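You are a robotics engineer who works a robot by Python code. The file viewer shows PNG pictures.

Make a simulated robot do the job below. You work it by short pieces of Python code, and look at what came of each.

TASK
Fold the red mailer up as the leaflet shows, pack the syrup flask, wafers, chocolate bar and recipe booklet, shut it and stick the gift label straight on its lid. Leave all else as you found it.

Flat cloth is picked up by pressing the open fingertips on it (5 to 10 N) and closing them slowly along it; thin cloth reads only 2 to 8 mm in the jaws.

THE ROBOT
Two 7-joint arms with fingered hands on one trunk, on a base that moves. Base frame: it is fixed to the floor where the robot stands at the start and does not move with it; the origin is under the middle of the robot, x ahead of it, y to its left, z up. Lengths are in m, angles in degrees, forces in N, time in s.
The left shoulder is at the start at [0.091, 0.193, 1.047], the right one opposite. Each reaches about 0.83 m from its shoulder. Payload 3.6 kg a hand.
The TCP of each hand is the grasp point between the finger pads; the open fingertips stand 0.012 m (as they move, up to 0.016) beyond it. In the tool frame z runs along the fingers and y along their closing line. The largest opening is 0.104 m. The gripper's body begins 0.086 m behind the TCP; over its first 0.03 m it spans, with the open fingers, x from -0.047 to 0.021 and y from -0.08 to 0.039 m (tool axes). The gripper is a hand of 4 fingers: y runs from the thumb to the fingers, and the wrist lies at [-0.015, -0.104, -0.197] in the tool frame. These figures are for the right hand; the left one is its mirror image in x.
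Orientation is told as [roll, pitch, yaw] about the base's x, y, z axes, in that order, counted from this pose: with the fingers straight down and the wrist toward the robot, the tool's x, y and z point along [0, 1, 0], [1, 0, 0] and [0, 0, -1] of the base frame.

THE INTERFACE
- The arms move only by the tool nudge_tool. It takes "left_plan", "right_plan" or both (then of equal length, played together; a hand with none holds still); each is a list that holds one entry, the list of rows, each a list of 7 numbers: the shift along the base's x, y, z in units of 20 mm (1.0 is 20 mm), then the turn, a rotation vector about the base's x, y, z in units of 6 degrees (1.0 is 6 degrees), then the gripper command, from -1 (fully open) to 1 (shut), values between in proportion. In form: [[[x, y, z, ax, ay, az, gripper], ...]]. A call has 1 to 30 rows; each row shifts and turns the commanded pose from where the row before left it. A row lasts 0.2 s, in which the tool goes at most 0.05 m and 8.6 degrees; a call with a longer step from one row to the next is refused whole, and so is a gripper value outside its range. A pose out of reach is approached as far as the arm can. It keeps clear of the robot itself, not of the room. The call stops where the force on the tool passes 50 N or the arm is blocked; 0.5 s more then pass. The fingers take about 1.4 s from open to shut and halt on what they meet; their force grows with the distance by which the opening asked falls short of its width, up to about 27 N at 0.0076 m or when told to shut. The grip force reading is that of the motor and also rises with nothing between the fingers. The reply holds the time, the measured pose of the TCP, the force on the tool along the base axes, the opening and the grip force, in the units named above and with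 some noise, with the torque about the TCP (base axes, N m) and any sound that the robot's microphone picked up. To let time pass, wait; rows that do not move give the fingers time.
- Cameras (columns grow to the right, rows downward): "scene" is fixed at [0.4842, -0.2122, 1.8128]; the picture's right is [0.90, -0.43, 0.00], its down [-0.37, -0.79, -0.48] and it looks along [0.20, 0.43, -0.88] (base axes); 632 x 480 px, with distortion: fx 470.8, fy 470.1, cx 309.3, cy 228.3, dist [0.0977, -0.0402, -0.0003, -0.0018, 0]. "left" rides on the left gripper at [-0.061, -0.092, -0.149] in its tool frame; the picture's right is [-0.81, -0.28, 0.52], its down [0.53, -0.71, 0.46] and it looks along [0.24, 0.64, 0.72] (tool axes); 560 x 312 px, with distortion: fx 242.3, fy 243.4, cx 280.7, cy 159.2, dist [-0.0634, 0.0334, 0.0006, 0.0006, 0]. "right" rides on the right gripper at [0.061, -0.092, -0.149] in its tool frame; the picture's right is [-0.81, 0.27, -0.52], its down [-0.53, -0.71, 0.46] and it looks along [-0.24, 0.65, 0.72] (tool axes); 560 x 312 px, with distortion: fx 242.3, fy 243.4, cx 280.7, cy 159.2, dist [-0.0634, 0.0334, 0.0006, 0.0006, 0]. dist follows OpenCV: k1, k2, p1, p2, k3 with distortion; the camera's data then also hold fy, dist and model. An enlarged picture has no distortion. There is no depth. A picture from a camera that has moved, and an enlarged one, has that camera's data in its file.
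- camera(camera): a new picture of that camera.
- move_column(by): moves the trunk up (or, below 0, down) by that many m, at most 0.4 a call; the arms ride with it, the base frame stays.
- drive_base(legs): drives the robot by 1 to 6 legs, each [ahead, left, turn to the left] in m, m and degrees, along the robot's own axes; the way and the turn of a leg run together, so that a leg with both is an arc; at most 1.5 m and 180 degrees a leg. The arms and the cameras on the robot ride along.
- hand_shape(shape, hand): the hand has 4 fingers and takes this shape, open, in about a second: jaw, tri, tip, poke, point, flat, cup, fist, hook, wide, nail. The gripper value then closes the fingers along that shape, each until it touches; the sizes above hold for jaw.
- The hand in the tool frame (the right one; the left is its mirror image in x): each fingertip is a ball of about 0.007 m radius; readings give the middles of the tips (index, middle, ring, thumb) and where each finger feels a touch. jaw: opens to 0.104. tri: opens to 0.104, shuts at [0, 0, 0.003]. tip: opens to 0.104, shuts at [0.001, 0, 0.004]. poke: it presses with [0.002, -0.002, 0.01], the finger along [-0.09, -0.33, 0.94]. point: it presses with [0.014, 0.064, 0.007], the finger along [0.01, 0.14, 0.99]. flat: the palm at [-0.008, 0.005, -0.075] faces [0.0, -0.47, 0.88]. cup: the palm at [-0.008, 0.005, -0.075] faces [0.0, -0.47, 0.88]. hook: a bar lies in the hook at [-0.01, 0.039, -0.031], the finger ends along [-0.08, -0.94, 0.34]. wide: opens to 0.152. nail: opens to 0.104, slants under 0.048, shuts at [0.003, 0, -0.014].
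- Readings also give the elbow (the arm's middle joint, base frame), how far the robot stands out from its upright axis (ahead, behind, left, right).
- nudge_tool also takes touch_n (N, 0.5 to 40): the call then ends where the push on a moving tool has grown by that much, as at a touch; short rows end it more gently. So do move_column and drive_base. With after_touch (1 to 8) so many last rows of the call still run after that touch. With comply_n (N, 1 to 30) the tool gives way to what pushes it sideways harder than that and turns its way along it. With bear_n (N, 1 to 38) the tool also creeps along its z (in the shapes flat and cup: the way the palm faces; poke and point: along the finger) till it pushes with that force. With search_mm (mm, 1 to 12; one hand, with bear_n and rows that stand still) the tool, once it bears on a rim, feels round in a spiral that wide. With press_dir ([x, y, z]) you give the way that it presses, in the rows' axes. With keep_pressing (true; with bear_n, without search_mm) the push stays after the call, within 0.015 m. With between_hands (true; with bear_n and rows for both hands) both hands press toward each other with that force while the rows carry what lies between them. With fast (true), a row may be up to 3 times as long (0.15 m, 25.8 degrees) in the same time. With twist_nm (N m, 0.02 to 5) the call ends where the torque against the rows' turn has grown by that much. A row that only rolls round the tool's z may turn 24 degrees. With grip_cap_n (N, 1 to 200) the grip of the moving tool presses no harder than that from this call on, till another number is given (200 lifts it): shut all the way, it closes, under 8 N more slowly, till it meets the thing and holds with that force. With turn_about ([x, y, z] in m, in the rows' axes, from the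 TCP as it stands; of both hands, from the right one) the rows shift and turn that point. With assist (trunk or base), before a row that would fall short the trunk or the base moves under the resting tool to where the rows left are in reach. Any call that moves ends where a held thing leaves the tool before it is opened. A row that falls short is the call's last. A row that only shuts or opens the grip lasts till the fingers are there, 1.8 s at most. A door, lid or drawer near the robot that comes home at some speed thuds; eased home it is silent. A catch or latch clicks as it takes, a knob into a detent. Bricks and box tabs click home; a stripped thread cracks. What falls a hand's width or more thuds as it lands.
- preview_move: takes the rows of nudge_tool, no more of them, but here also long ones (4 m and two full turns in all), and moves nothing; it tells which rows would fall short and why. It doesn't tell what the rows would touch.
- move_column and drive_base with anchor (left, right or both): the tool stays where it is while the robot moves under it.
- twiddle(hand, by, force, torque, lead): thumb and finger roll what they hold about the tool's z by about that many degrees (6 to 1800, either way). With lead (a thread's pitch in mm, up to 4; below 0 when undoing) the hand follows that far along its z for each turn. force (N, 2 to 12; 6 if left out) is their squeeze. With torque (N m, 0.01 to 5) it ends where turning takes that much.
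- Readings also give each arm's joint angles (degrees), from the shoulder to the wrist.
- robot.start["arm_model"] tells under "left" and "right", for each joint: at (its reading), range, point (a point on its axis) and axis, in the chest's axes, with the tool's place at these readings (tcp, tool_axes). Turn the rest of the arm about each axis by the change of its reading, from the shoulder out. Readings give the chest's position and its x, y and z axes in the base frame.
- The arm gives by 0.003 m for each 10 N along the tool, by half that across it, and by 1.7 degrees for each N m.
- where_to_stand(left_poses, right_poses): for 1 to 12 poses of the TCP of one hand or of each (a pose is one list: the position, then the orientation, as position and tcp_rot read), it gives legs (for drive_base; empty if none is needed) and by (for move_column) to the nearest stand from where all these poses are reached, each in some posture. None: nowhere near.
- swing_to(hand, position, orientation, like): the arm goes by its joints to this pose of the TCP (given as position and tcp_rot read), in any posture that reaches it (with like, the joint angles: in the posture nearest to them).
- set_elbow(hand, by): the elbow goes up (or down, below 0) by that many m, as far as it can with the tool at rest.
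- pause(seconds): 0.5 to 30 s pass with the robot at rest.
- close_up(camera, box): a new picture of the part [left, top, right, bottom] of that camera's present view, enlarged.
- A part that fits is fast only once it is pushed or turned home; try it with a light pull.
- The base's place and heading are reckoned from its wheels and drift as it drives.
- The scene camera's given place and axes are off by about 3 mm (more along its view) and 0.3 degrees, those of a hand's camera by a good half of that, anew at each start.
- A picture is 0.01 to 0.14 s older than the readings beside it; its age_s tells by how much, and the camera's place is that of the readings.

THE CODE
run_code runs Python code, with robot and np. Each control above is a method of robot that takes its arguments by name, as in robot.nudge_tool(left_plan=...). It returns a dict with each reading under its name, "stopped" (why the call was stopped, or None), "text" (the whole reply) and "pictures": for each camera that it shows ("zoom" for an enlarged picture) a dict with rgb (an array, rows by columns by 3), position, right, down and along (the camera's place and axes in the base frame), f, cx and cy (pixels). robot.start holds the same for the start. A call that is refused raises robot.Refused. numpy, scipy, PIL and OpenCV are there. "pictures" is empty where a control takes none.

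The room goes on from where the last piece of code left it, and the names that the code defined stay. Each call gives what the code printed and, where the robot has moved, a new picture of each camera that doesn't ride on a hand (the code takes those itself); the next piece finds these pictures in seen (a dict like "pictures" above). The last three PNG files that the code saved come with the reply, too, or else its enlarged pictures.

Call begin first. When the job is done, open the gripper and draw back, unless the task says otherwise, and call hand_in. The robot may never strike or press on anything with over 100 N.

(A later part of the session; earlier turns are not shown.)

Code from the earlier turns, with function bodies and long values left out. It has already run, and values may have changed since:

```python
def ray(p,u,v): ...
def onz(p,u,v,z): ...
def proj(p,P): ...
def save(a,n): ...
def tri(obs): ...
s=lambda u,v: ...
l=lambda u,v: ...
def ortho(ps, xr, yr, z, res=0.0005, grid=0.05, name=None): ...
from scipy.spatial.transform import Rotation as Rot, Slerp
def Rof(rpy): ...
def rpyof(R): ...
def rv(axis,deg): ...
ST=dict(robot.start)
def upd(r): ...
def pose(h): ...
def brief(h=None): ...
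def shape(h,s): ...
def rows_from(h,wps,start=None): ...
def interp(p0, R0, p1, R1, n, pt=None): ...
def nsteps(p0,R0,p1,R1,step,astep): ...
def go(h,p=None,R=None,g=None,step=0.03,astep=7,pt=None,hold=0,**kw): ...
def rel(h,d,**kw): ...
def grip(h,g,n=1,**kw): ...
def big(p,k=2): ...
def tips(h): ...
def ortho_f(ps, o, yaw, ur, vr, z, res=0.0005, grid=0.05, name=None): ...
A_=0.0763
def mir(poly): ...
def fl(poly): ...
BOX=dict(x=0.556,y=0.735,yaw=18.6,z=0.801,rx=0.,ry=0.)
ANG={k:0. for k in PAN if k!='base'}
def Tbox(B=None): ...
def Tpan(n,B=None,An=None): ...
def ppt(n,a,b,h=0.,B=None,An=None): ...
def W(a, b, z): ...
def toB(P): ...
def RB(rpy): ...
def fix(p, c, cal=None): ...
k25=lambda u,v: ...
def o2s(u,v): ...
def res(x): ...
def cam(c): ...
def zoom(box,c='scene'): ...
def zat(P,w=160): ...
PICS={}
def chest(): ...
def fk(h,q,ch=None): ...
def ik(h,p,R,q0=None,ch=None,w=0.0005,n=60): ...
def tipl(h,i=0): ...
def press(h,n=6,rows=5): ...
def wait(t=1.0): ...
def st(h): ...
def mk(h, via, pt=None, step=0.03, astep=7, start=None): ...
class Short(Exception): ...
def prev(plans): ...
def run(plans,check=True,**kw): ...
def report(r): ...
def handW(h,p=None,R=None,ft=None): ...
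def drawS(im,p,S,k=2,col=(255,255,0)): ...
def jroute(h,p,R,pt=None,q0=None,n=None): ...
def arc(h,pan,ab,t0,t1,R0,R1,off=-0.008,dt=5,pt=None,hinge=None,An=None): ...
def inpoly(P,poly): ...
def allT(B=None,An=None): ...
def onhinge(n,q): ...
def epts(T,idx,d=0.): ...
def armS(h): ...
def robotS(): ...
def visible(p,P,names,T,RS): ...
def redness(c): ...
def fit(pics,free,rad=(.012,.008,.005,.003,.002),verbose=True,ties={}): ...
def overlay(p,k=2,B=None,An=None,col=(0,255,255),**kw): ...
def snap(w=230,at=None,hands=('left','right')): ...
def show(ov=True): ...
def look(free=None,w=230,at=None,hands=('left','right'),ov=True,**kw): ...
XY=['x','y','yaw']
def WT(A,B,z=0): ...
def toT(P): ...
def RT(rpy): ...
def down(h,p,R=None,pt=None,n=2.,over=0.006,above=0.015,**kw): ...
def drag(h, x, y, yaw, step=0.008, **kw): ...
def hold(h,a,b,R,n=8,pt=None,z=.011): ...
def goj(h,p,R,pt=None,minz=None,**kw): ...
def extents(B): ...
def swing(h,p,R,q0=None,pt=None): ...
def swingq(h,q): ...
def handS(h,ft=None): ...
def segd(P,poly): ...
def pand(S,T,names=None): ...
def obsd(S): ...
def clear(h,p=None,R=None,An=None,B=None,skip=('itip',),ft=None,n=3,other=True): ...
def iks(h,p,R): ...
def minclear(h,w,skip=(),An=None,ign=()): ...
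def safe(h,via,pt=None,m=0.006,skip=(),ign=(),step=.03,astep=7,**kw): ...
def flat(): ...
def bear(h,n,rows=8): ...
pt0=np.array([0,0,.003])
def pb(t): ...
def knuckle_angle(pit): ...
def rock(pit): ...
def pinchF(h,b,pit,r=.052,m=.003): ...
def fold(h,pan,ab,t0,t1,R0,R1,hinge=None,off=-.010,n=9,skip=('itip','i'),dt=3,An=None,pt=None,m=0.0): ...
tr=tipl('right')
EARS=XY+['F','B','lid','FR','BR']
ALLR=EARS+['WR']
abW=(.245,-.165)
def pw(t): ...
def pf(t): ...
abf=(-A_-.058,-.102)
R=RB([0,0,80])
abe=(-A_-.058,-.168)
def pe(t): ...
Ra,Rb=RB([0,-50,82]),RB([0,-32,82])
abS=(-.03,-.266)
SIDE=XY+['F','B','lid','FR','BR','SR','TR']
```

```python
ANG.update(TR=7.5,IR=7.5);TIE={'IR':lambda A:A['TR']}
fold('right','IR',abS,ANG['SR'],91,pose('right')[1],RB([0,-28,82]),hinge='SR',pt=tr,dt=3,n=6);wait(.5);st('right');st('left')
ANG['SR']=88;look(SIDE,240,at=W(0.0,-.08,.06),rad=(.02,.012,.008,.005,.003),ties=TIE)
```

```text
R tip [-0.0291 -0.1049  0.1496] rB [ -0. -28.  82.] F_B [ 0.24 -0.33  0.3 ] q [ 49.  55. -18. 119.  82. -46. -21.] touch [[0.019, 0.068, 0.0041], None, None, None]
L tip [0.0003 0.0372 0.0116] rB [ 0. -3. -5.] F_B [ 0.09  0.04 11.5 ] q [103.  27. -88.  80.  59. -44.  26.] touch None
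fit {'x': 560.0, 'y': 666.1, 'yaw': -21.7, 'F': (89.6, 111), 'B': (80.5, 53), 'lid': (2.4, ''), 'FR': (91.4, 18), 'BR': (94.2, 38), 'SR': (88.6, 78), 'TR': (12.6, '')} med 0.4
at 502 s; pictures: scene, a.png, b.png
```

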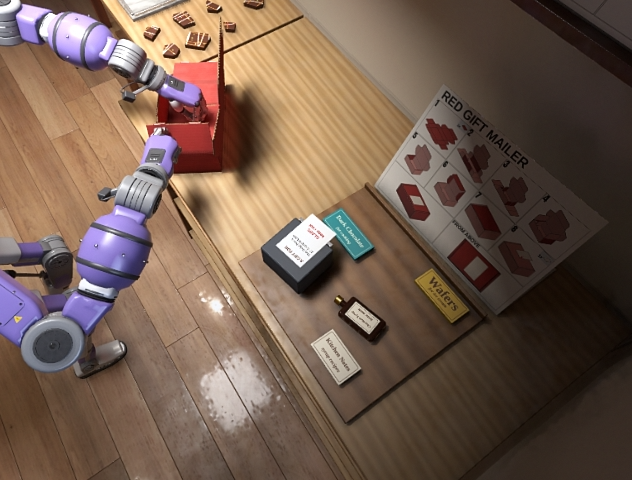

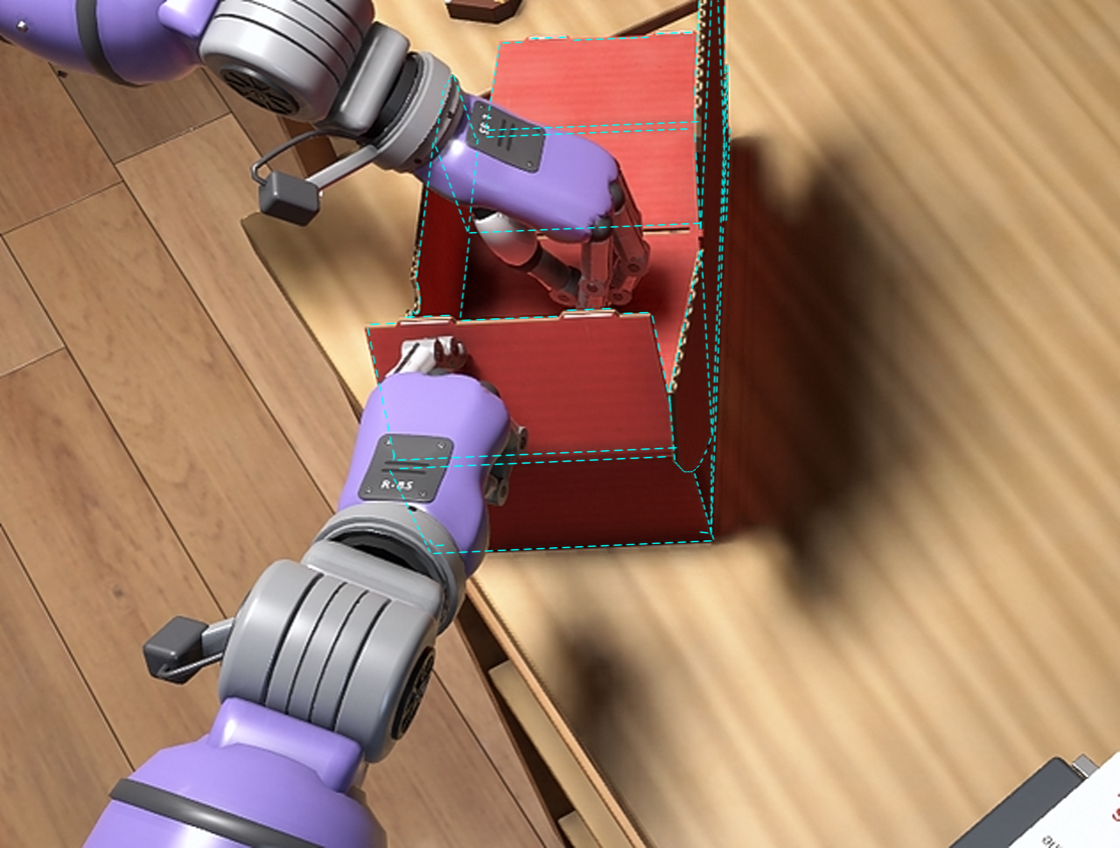

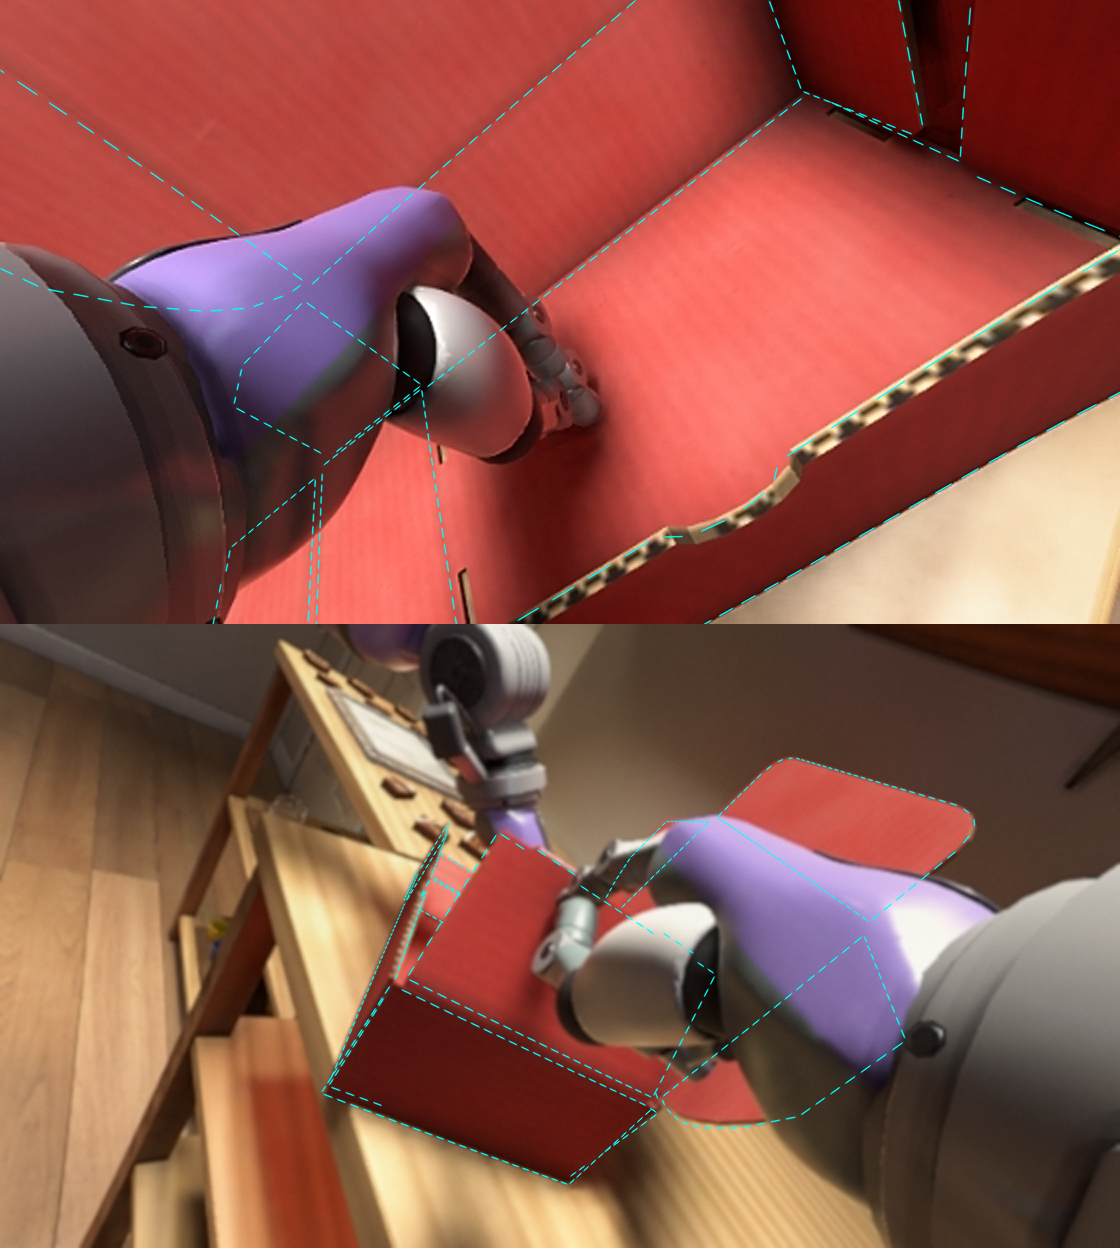

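```python
def rollw(h,s,ab,f0,f1,R0,R1,pt,off=-.010,S=90,dt=4):
    n=int(np.ceil(abs(f1-f0)/dt));w=[];cs=[];wv=Rot.from_matrix(R1@R0.T).as_rotvec()
    for i in range(n+1):
        t=i/n;f=f0+(f1-f0)*t;A=dict(ANG);A.update({'S'+s:S,'T'+s:f/2,'I'+s:f/2});R=Rot.from_rotvec(wv*t).as_matrix()@R0
        w.append((ppt('I'+s,ab[0],ab[1],off,An=A)-R@pt,R,None))
        if i%3==0 or i==n: cs.append(minclear(h,[w[-1]],('itip','i','mtip','rtip'),An=A))
    return w,min(cs)
w,c=rollw('right','R',abS,26,105,pose('right')[1],RB([0,-8,84]),tr);print(c)
assert c[0]>0
run({'right':w},touch_n=8);wait(.5);st('right');st('left')
ANG.update(SR=90,TR=52,IR=52);look(SIDE,200,at=W(0.0,-.08,.06),rad=(.012,.008,.005,.003),ties=TIE)
```

```text
(0.0022, 'IR', 'm', 0, 1)
R tip [-0.0305 -0.0504  0.0758] rB [ 0. -8. 84.] F_B [0.95 0.05 1.6 ] q [ 68.  42. -36. 109.  65. -66. -10.] touch [[0.0141, 0.0619, 0.0044], None, None, None]
L tip [0.0007 0.038  0.0116] rB [ 0. -3. -5.] F_B [ 0.13  1.02 10.6 ] q [103.  27. -88.  80.  59. -44.  26.] touch None
fit {'x': 560.1, 'y': 664.7, 'yaw': -21.8, 'F': (89.2, 115), 'B': (82.6, 44), 'lid': (1.5, ''), 'FR': (92.6, 12), 'BR': (86.8, 35), 'SR': (91.2, 70), 'TR': (49.8, 16)} med 0.49
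at 507 s; pictures: scene, a.png, b.png
```

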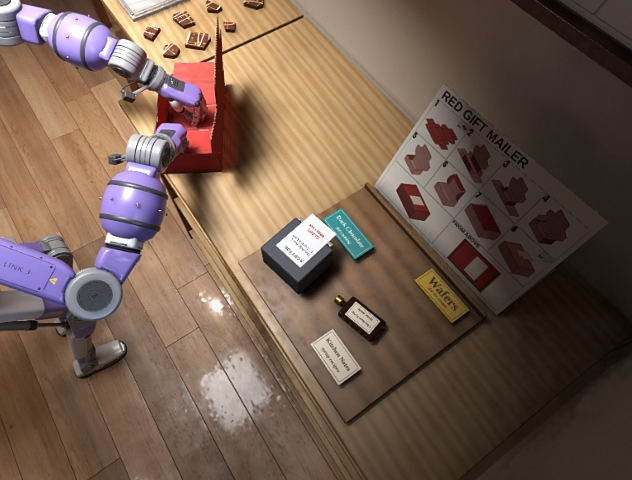

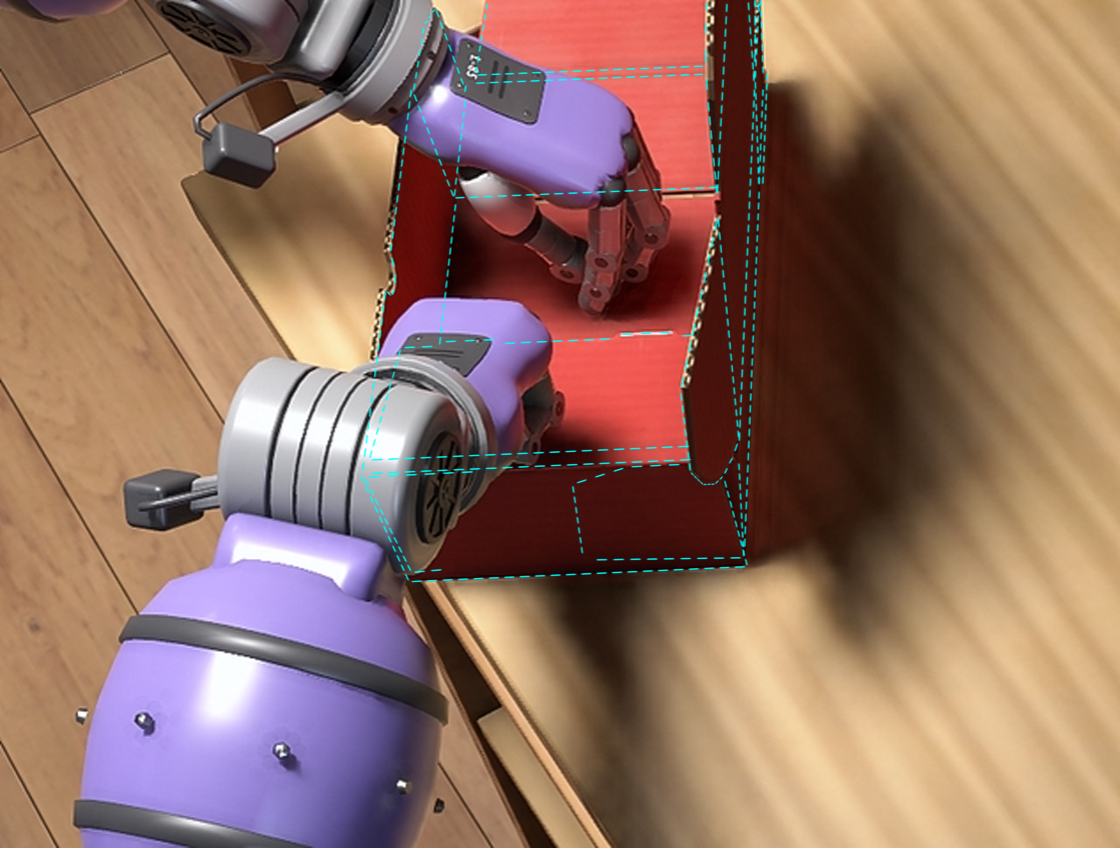

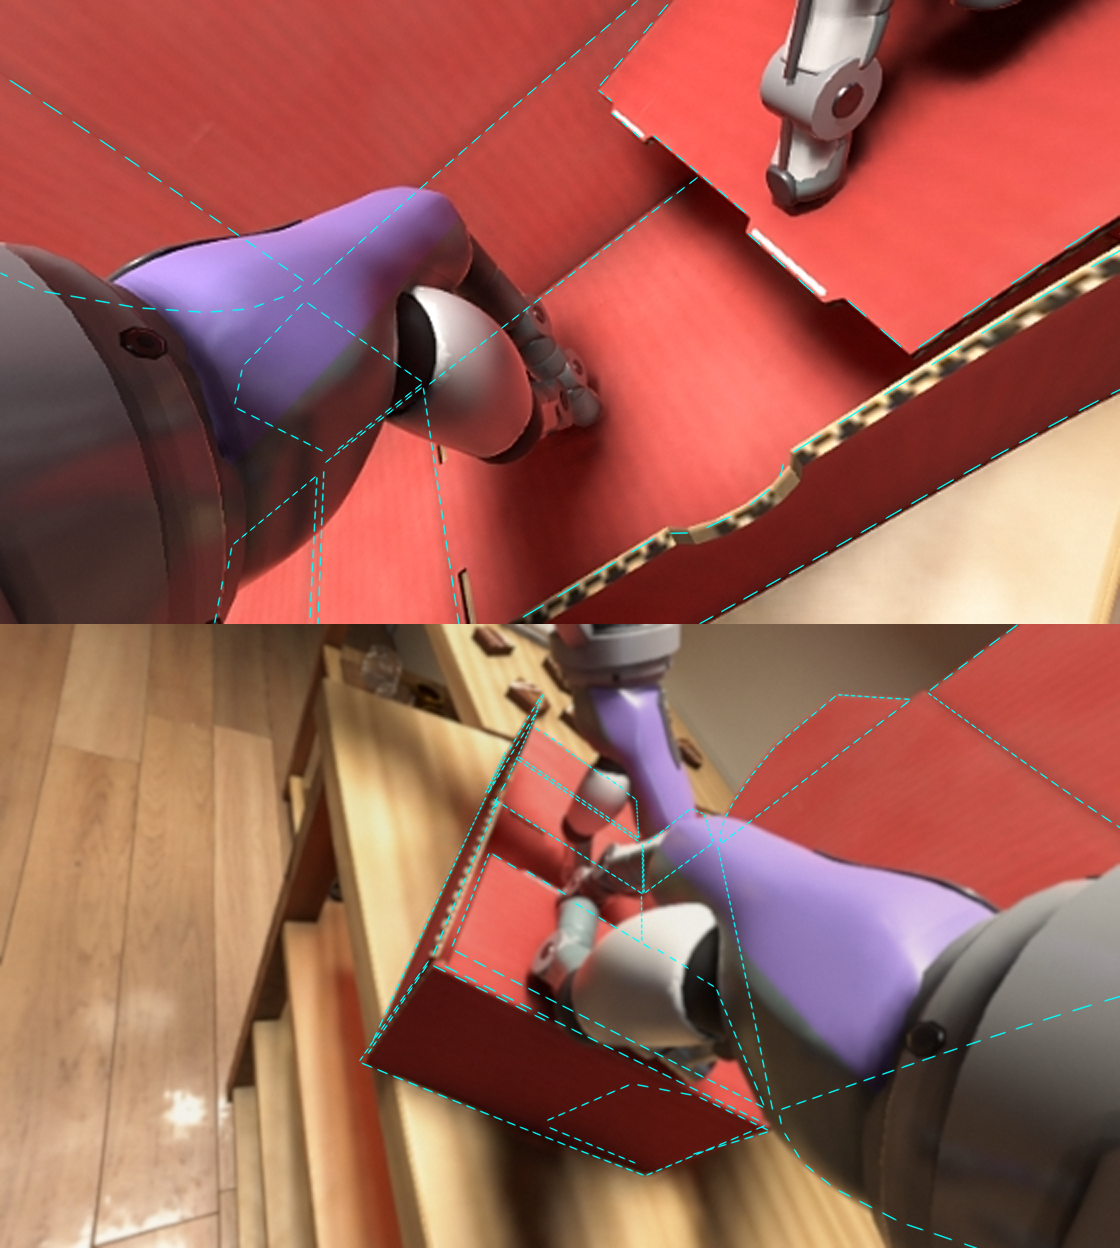

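```python
ANG['BR']=93
go('right',W(-.03,-.085,.125),RB([0,-15,84]),pt=tr,step=.008)
go('right',W(-.03,-.14,.165),RB([0,-20,84]),pt=tr,step=.012);wait(.5);st('right')
ANG.update(SR=65,TR=36,IR=36);snap(200,at=W(0.0,-.08,.06));fit(list(PICS.values()),XY+['F','B','SR','TR'],rad=(.025,.02,.012,.008,.005,.003),ties=TIE);show()
```

```text
R tip [-0.0303 -0.1394  0.1652] rB [  0. -20.  84.] F_B [ 0.65  0.8  -0.5 ] q [ 53.  61. -16. 120.  88. -56. -19.] touch None
fit {'x': 561.6, 'y': 668.6, 'yaw': -21.8, 'F': (87.7, 111), 'B': (82.7, 53), 'SR': (64.6, 81), 'TR': (32.5, 35)} med 0.5
at 511 s; pictures: scene, a.png, b.png
```

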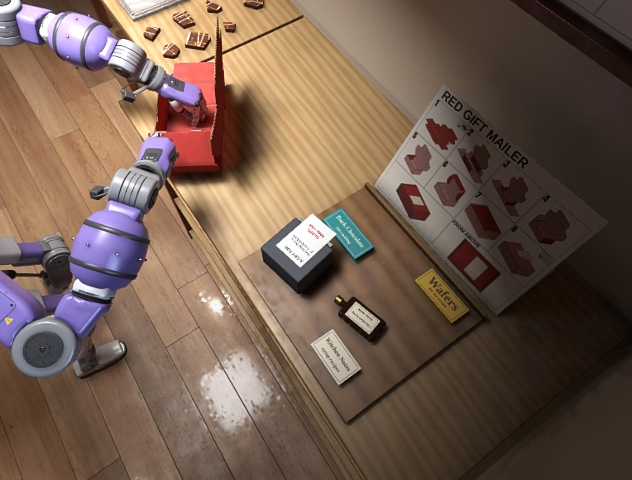

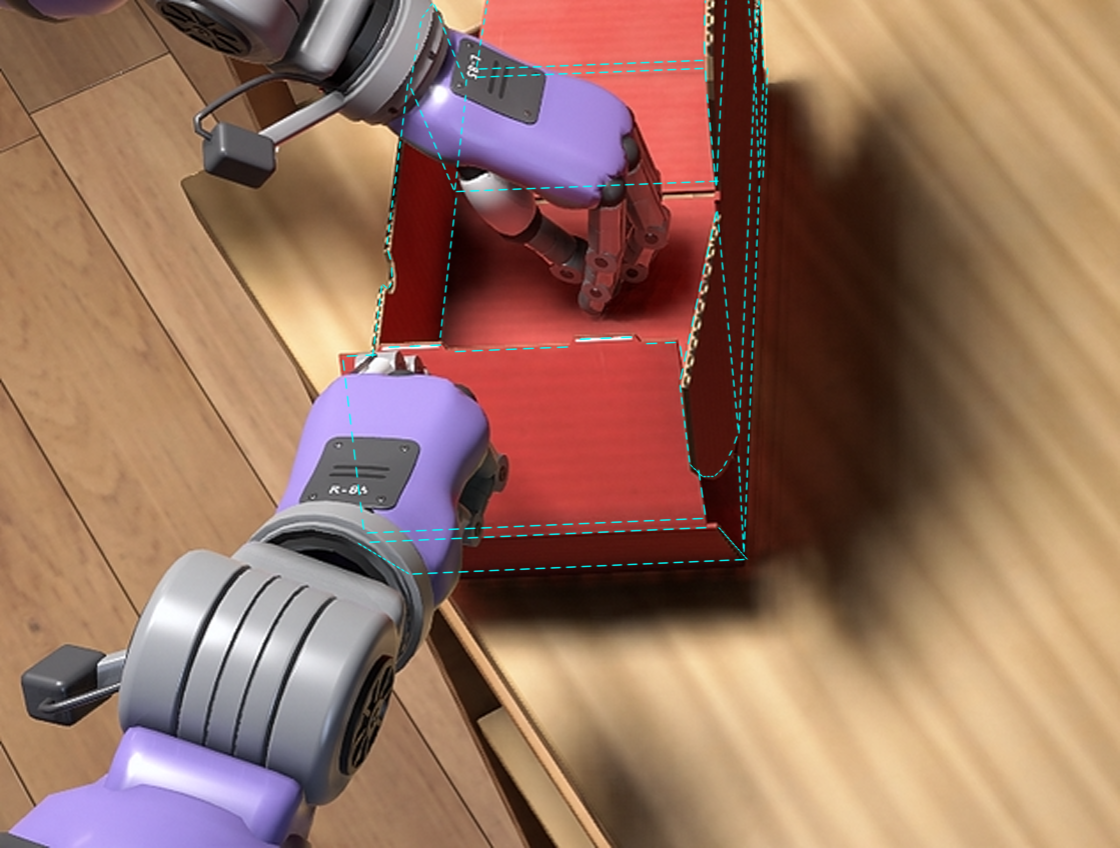

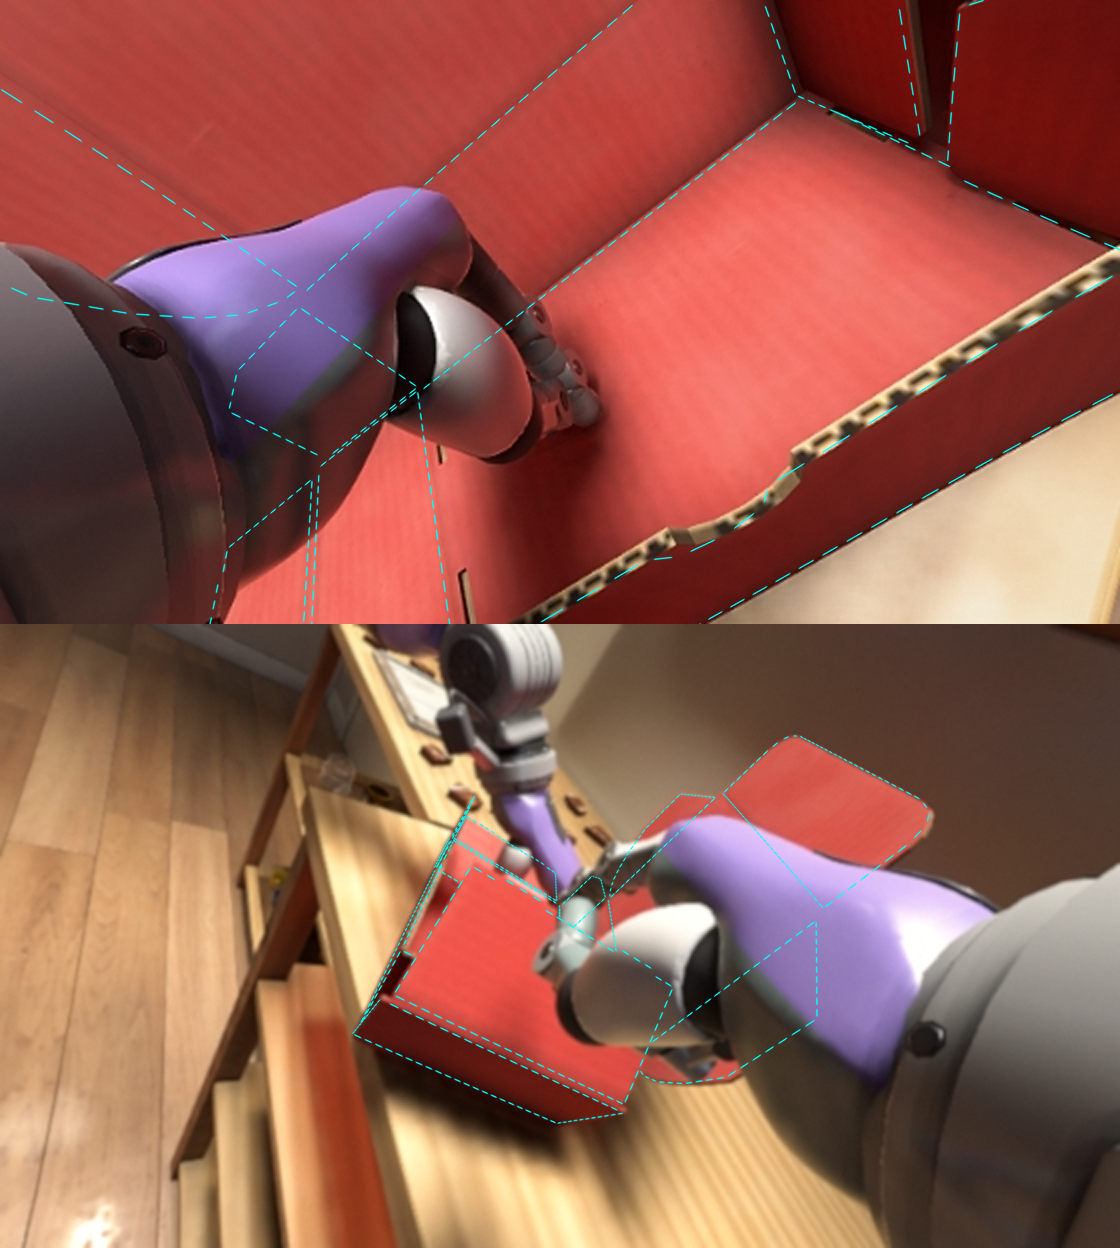

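```python
BOX.update(x=.5601,y=.6657,yaw=-21.7)
shape('right','jaw');wait(1);tm=tipl('right',1);print(tm)
abJ=(-.002,-.265);Ra,Rb=RB([0,-15,88]),RB([0,0,90])
safe('right',[(ppt('IR',*abJ,-.022),Ra)],tm,m=.002)
w1=arc('right','IR',abJ,ANG['SR']-3,90,Ra,RB([0,-10,89]),hinge='SR',pt=tm,off=-.0095,dt=3)
w2,c=rollw('right','R',abJ,65,136,RB([0,-10,89]),Rb,tm,off=-.009);print(c,minclear('right',w1[-1:],('itip','mtip','rtip'),An=dict(ANG,SR=90)))
assert c[0]>-.002
run({'right':w1+w2},touch_n=10);wait(.5);st('right');st('left');print(toB(pose('right')[0]))
ANG.update(SR=90,TR=68,IR=68);look(['F','B','SR','TR'],200,at=W(0.0,-.08,.06),rad=(.012,.008,.005,.003),ties=TIE)
```

```text
[-0.0106  0.0591  0.0041]
(0.0174, 'IR', 'r', 0, 1) (0.0263, 'IR', 'm', 0, 1)
R tip [-0.0187 -0.0647  0.0461] rB [-0. -0. 90.] F_B [-0.17  0.69  1.7 ] q [ 73.  40. -41. 101.  69. -73. -18.] touch [[0.0059, 0.0534, 0.0083], [-0.0106, 0.0536, 0.0092], None, None]
L tip [-0.0004  0.0382  0.0121] rB [ 0. -3. -5.] F_B [-0.56  0.32 10.9 ] q [103.  27. -88.  80.  59. -44.  26.] touch None
[-0.0133 -0.1214  0.0491]
fit {'F': (90.1, 91), 'B': (85.1, 46), 'SR': (88.3, 55), 'TR': (67.1, 15)} med 0.55
at 524 s; pictures: scene, a.png, b.png
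```

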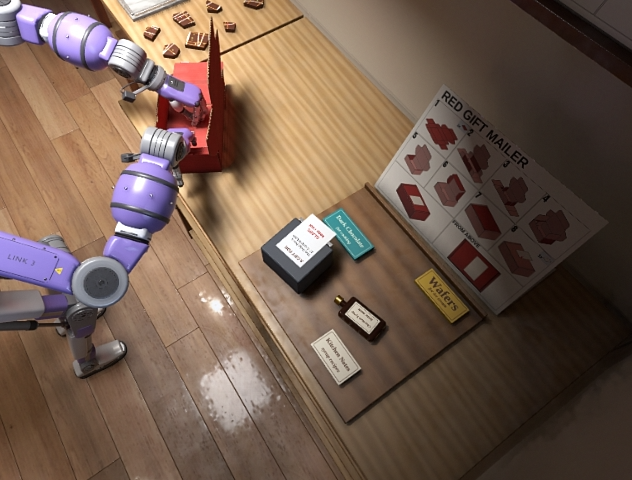

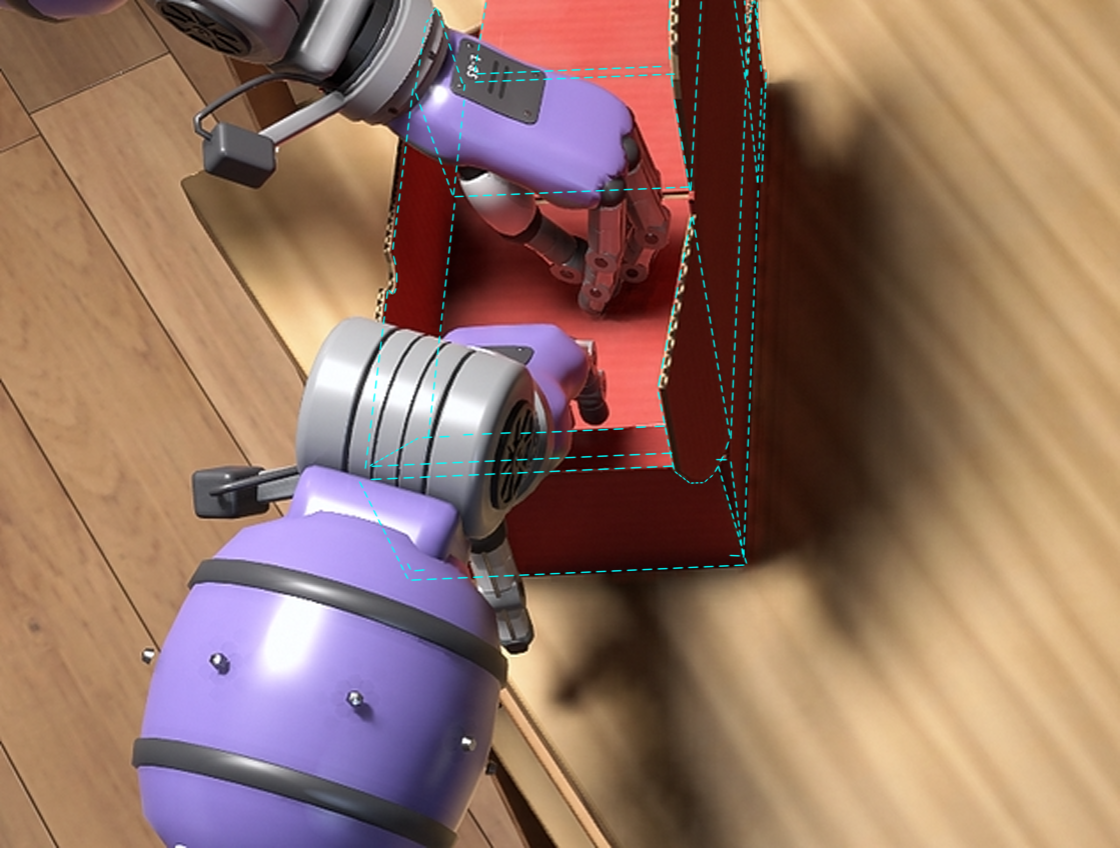

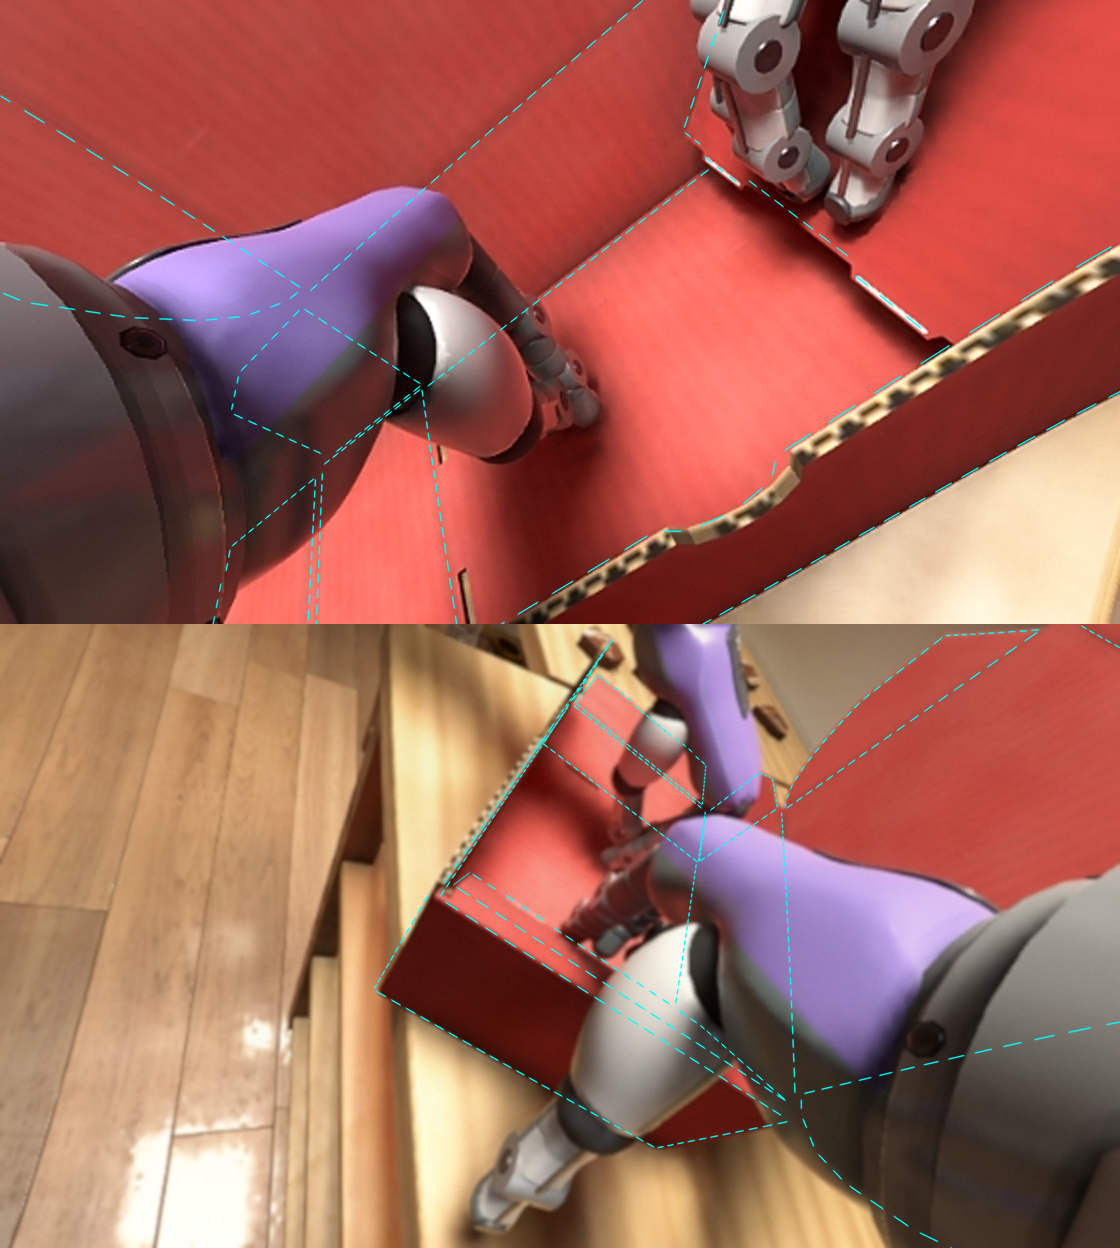

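```python
Rb=RB([0,0,90])
w=[(W(-.013,b,z),Rb,g) for b,z,g in[(-.120,.046,-.85),(-.119,.043,-.7),(-.118,.040,-.5),(-.117,.038,-.3),(-.116,.036,-.1),(-.1155,.035,.1),(-.115,.034,.3),(-.115,.034,.45)]]
r=run({'right':w},grip_cap_n=15);wait(.5);st('right');st('left');print(ST['right_grip_width'],ST['right_gripper_force'])
ANG.update(SR=88,TR=84,IR=84);look(['F','B','SR','TR'],200,at=W(0.0,-.08,.06),rad=(.012,.008,.005,.003),ties=TIE)
```

```text
R tip [-0.0189 -0.0899  0.0291] rB [-0.  0. 90.] F_B [-0.09  3.73  1.6 ] q [ 73.  38. -42.  99.  68. -72. -20.] touch [[0.0058, 0.0174, 0.0064], [-0.011, 0.018, 0.0056], [-0.0282, 0.017, 0.0032], None]
L tip [0.0003 0.0374 0.0115] rB [ 0. -3. -5.] F_B [-0.48 -0.41  9.9 ] q [103.  27. -88.  80.  59. -44.  26.] touch None
0.0298 0.3
fit {'F': (89.5, 96), 'B': (85.4, 48), 'SR': (87.4, 55), 'TR': (40.8, 12)} med 0.7
at 529 s; pictures: scene, a.png, b.png
```

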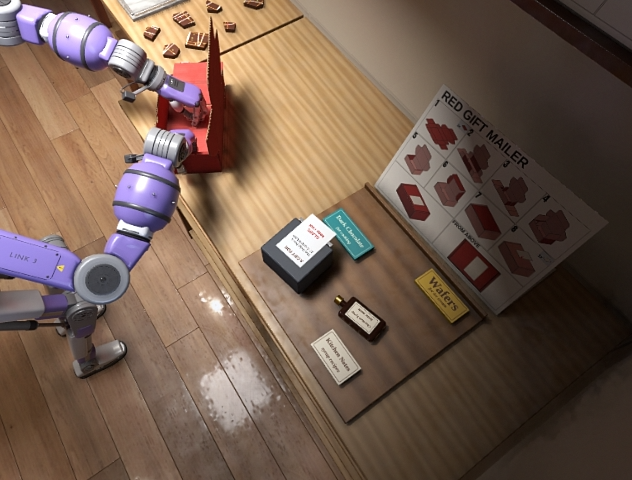

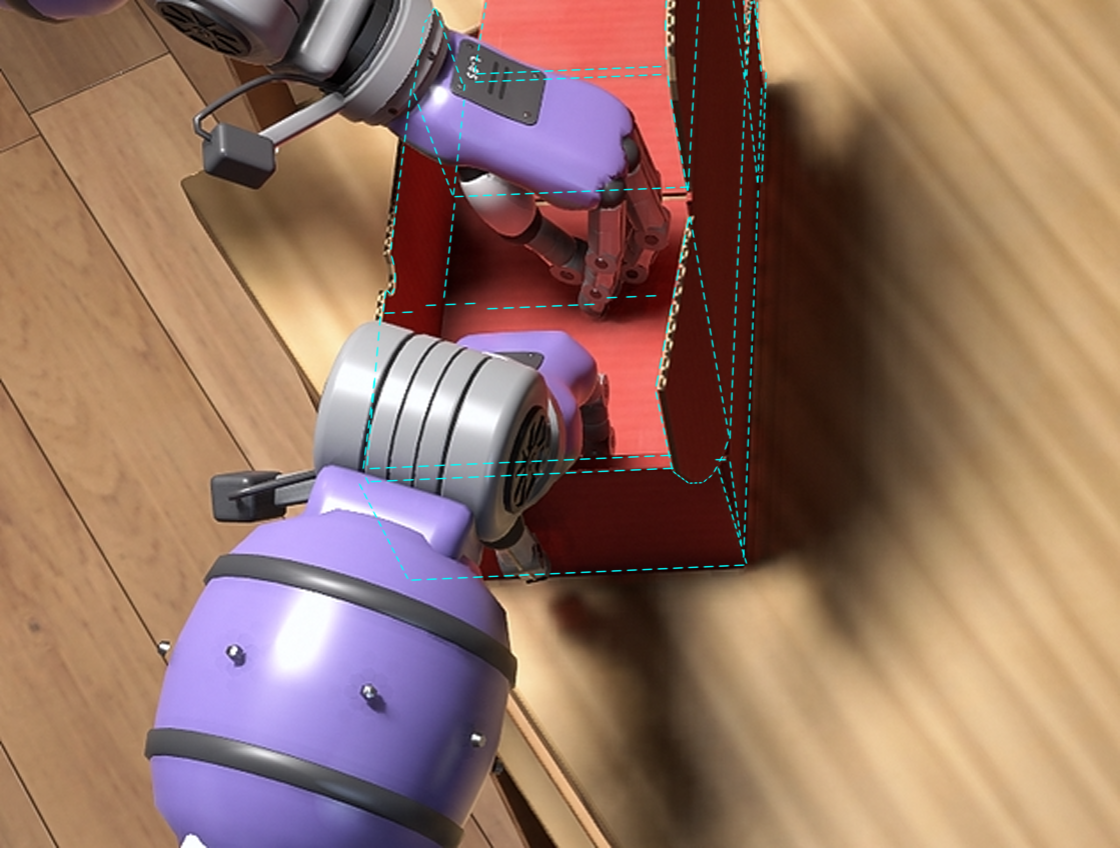

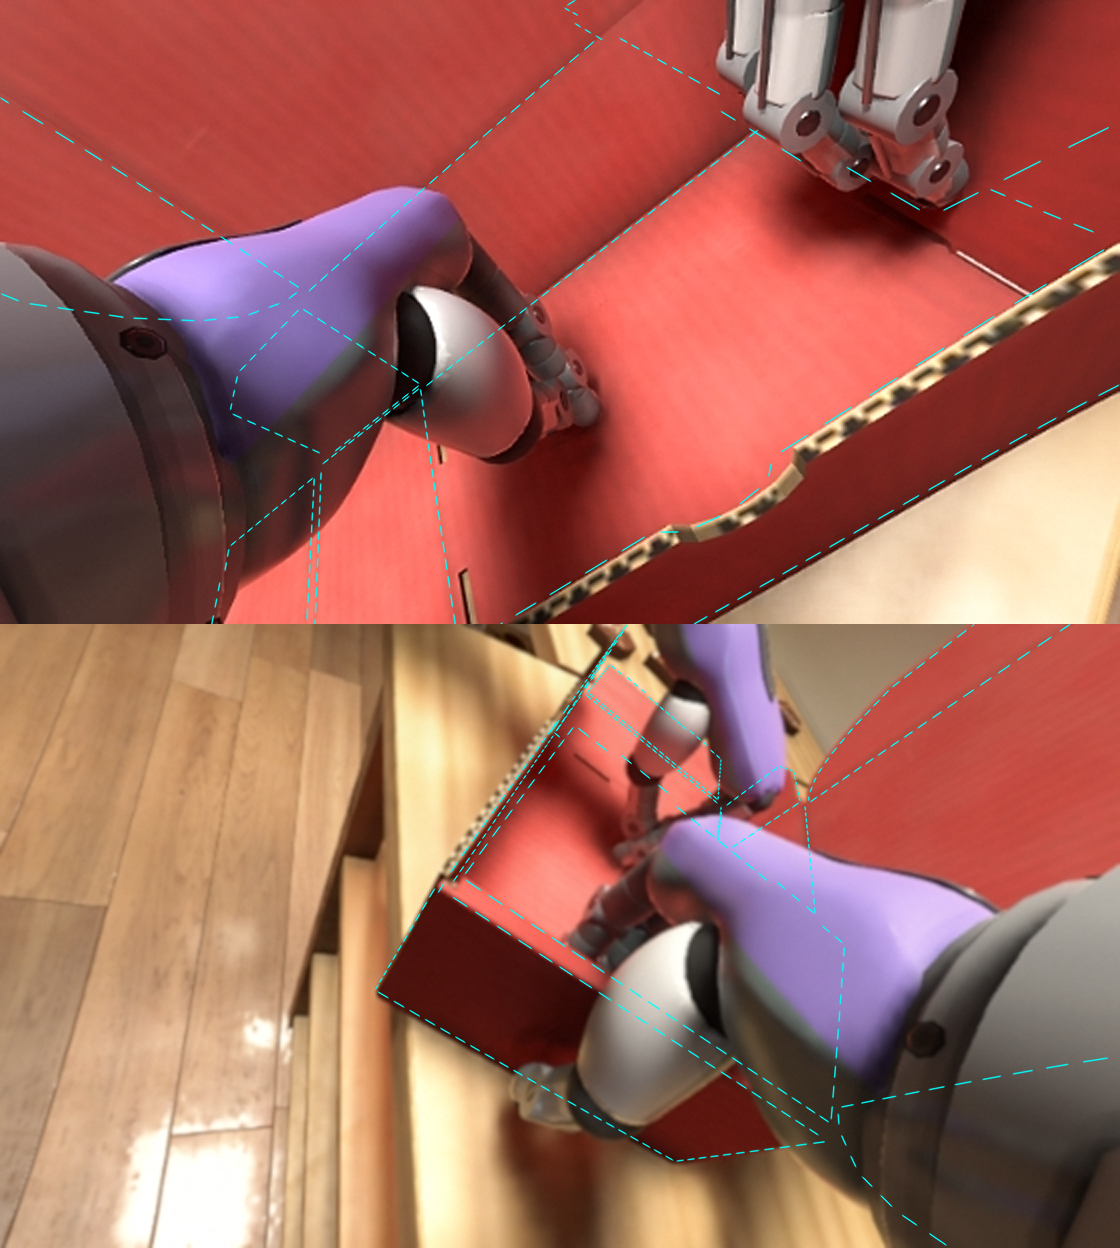

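```python
ANG.update(SR=89,TR=84,IR=84)
for g in(.6,.72,.84,1.0):
    r=grip('right',g,n=2,grip_cap_n=15);wait(.3);st('right');print(g,ST['right_grip_width'],ST['right_gripper_force'])
ANG.update(SR=90,TR=90,IR=90);look(None,160,at=W(0.0,-.08,.06),ov=False)
```

```text
Traceback (most recent call last):
  File "code71", line 3, in <module>
    r=grip('right',g,n=2,grip_cap_n=15);wait(.3);st('right');print(g,ST['right_grip_width'],ST['right_gripper_force'])
                                        ~~~~^^^^
  File "code15", line 5, in wait
    r=upd(robot.pause(seconds=t));return r
          ~~~~~~~~~~~^^^^^^^^^^^
Refused: 0.3 is not a number from 0.5 to 30
at 530 s; pictures: scene
```

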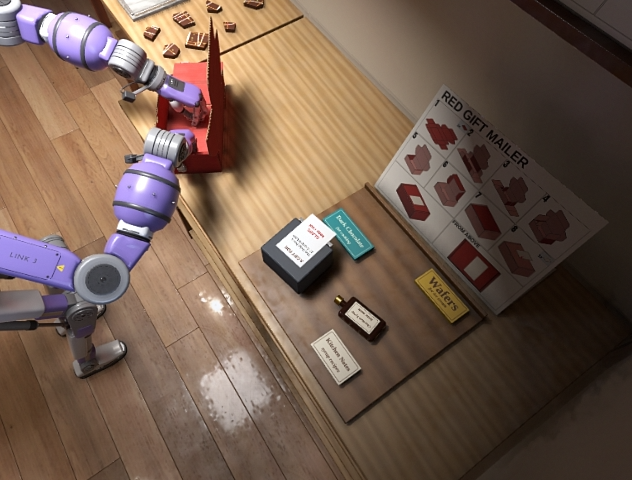

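```python
def wait(t=1.0):
    r=upd(robot.pause(seconds=max(t,.5)));report(r);return r
for g in(.72,.84,1.0):
    r=grip('right',g,n=2,grip_cap_n=15);wait(.5);st('right');print(g,ST['right_grip_width'],ST['right_gripper_force'])
ANG.update(SR=90,TR=90,IR=90);look(None,160,at=W(0.0,-.08,.06),ov=False)
```

```text
R tip [-0.0184 -0.0916  0.029 ] rB [-0. -0. 90.] F_B [0.21 5.68 0.7 ] q [ 73.  38. -42.  99.  68. -72. -20.] touch [[0.0056, 0.0168, 0.0042], [-0.011, 0.017, 0.0058], [-0.0279, 0.0159, 0.0017], [0.0014, -0.0081, 0.0016]]
0.72 0.0262 14.8
R tip [-0.0184 -0.0917  0.029 ] rB [-0. -0. 90.] F_B [ 0.23  5.37 -0.5 ] q [ 73.  38. -42.  99.  68. -72. -20.] touch [[0.0061, 0.0172, 0.0046], [-0.0112, 0.0173, 0.0048], [-0.0277, 0.0162, 0.0017], [0.0006, -0.0077, 0.0011]]
0.84 0.0262 15.0
R tip [-0.0184 -0.0917  0.029 ] rB [-0. -0. 90.] F_B [0.68 5.33 1.  ] q [ 73.  38. -42.  99.  68. -72. -20.] touch [[0.0059, 0.0171, 0.0045], [-0.0112, 0.0167, 0.0046], [-0.0282, 0.0161, 0.0015], [0.001, -0.008, 0.0011]]
1.0 0.0262 15.0
at 534 s; pictures: scene, a.png, b.png
```

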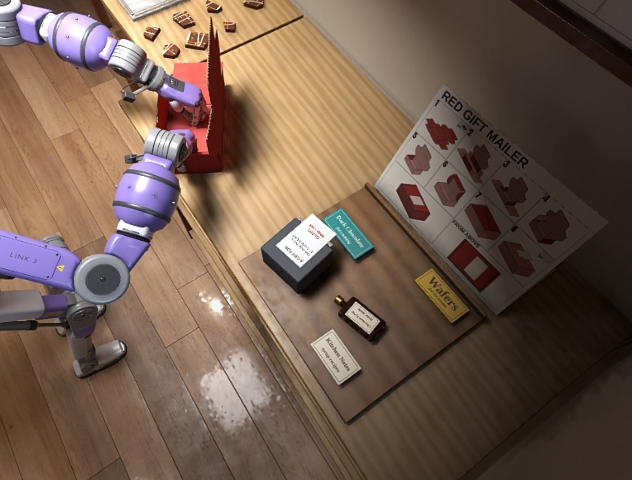

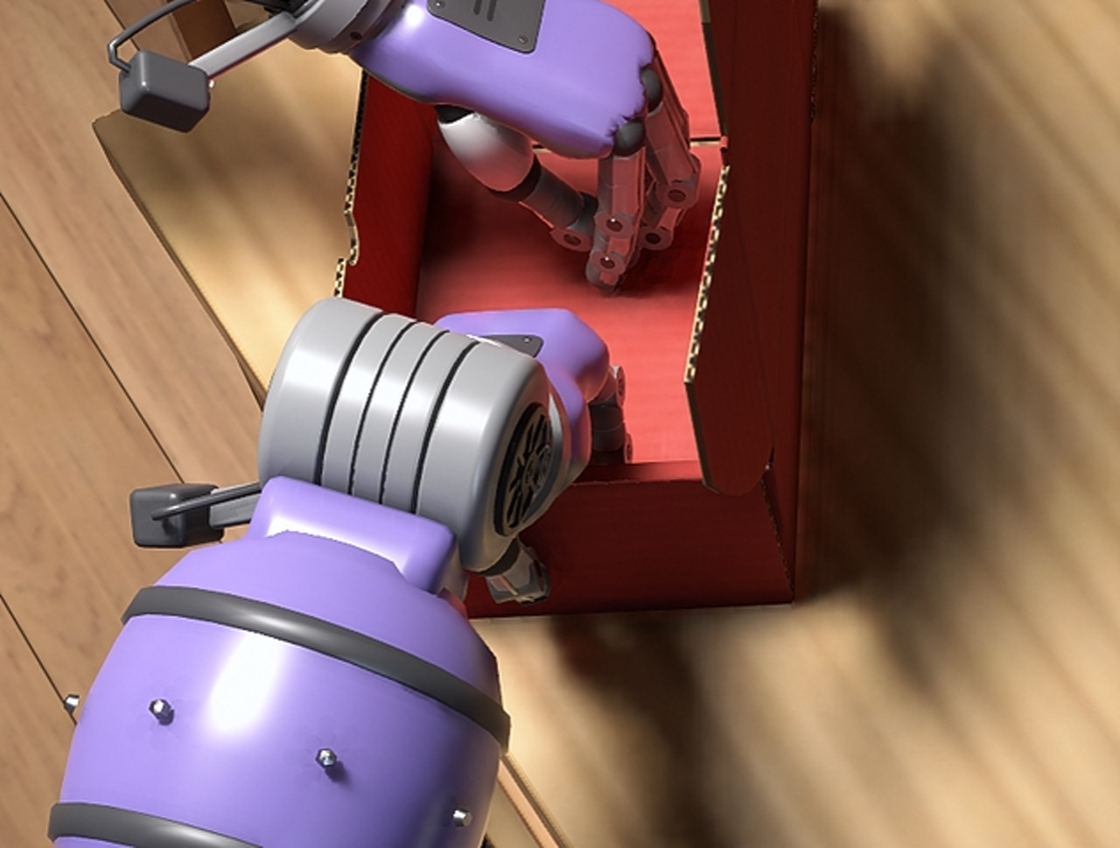

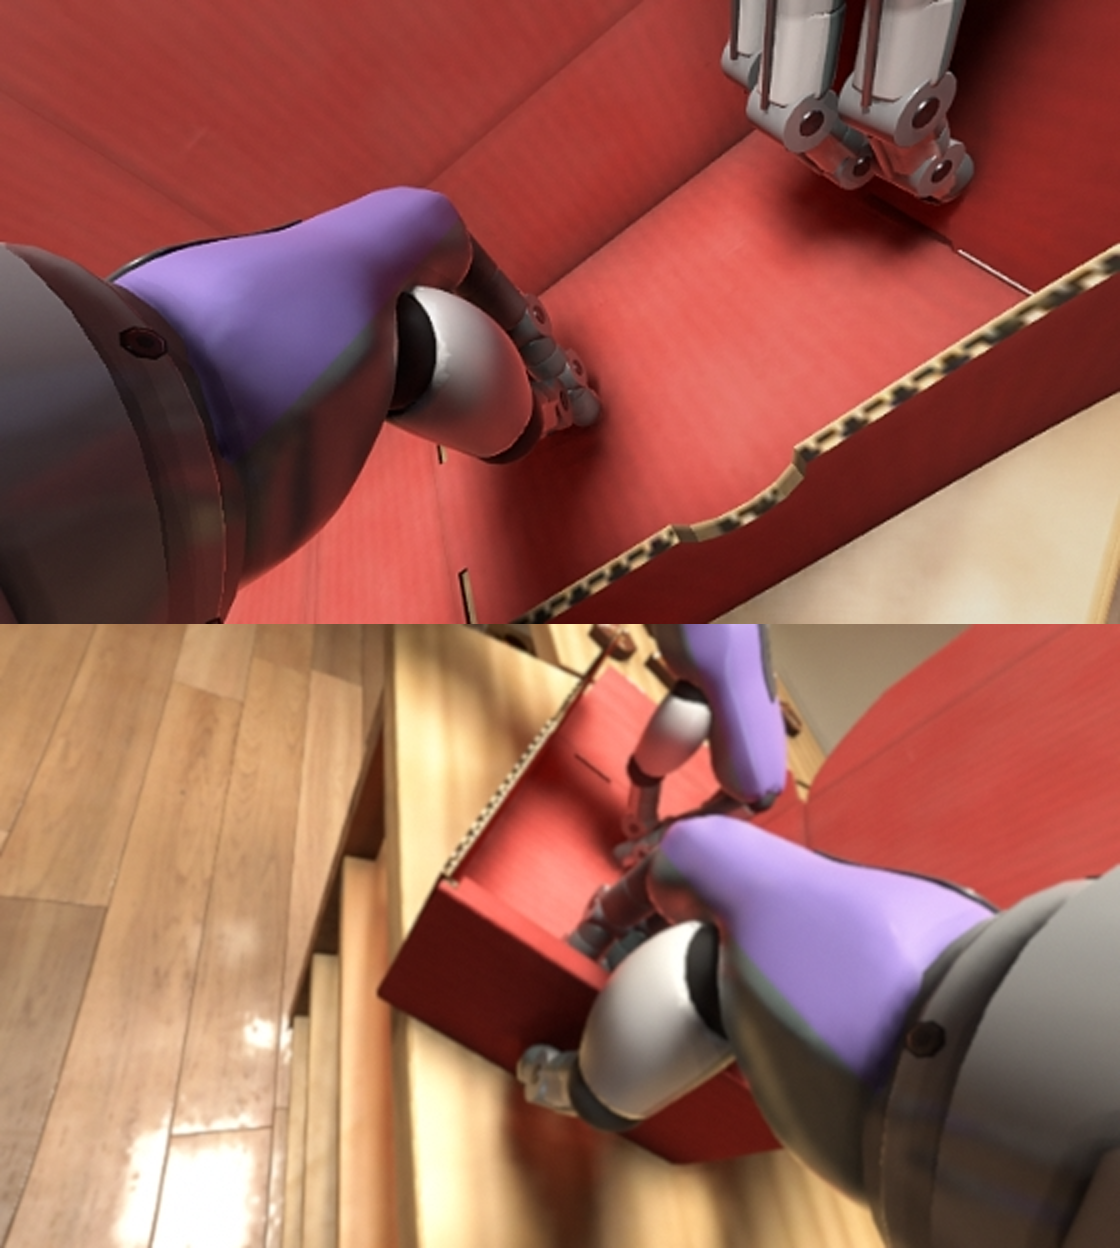

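```python
z1=zoom([420,70,560,170],'left');z2=zoom([195,110,315,200],'right')
ANG.update(SR=88,TR=82,IR=82)
save(np.vstack([big(z1,2),overlay(z1,2)]),'a.png');save(np.vstack([big(z2,2),overlay(z2,2)]),'b.png')
z3=zat(W(0.04,-.115,.08),50);save(big(z3,1.6),'c.png')
```

```text
at 534 s; pictures: a.png, b.png, c.png
```

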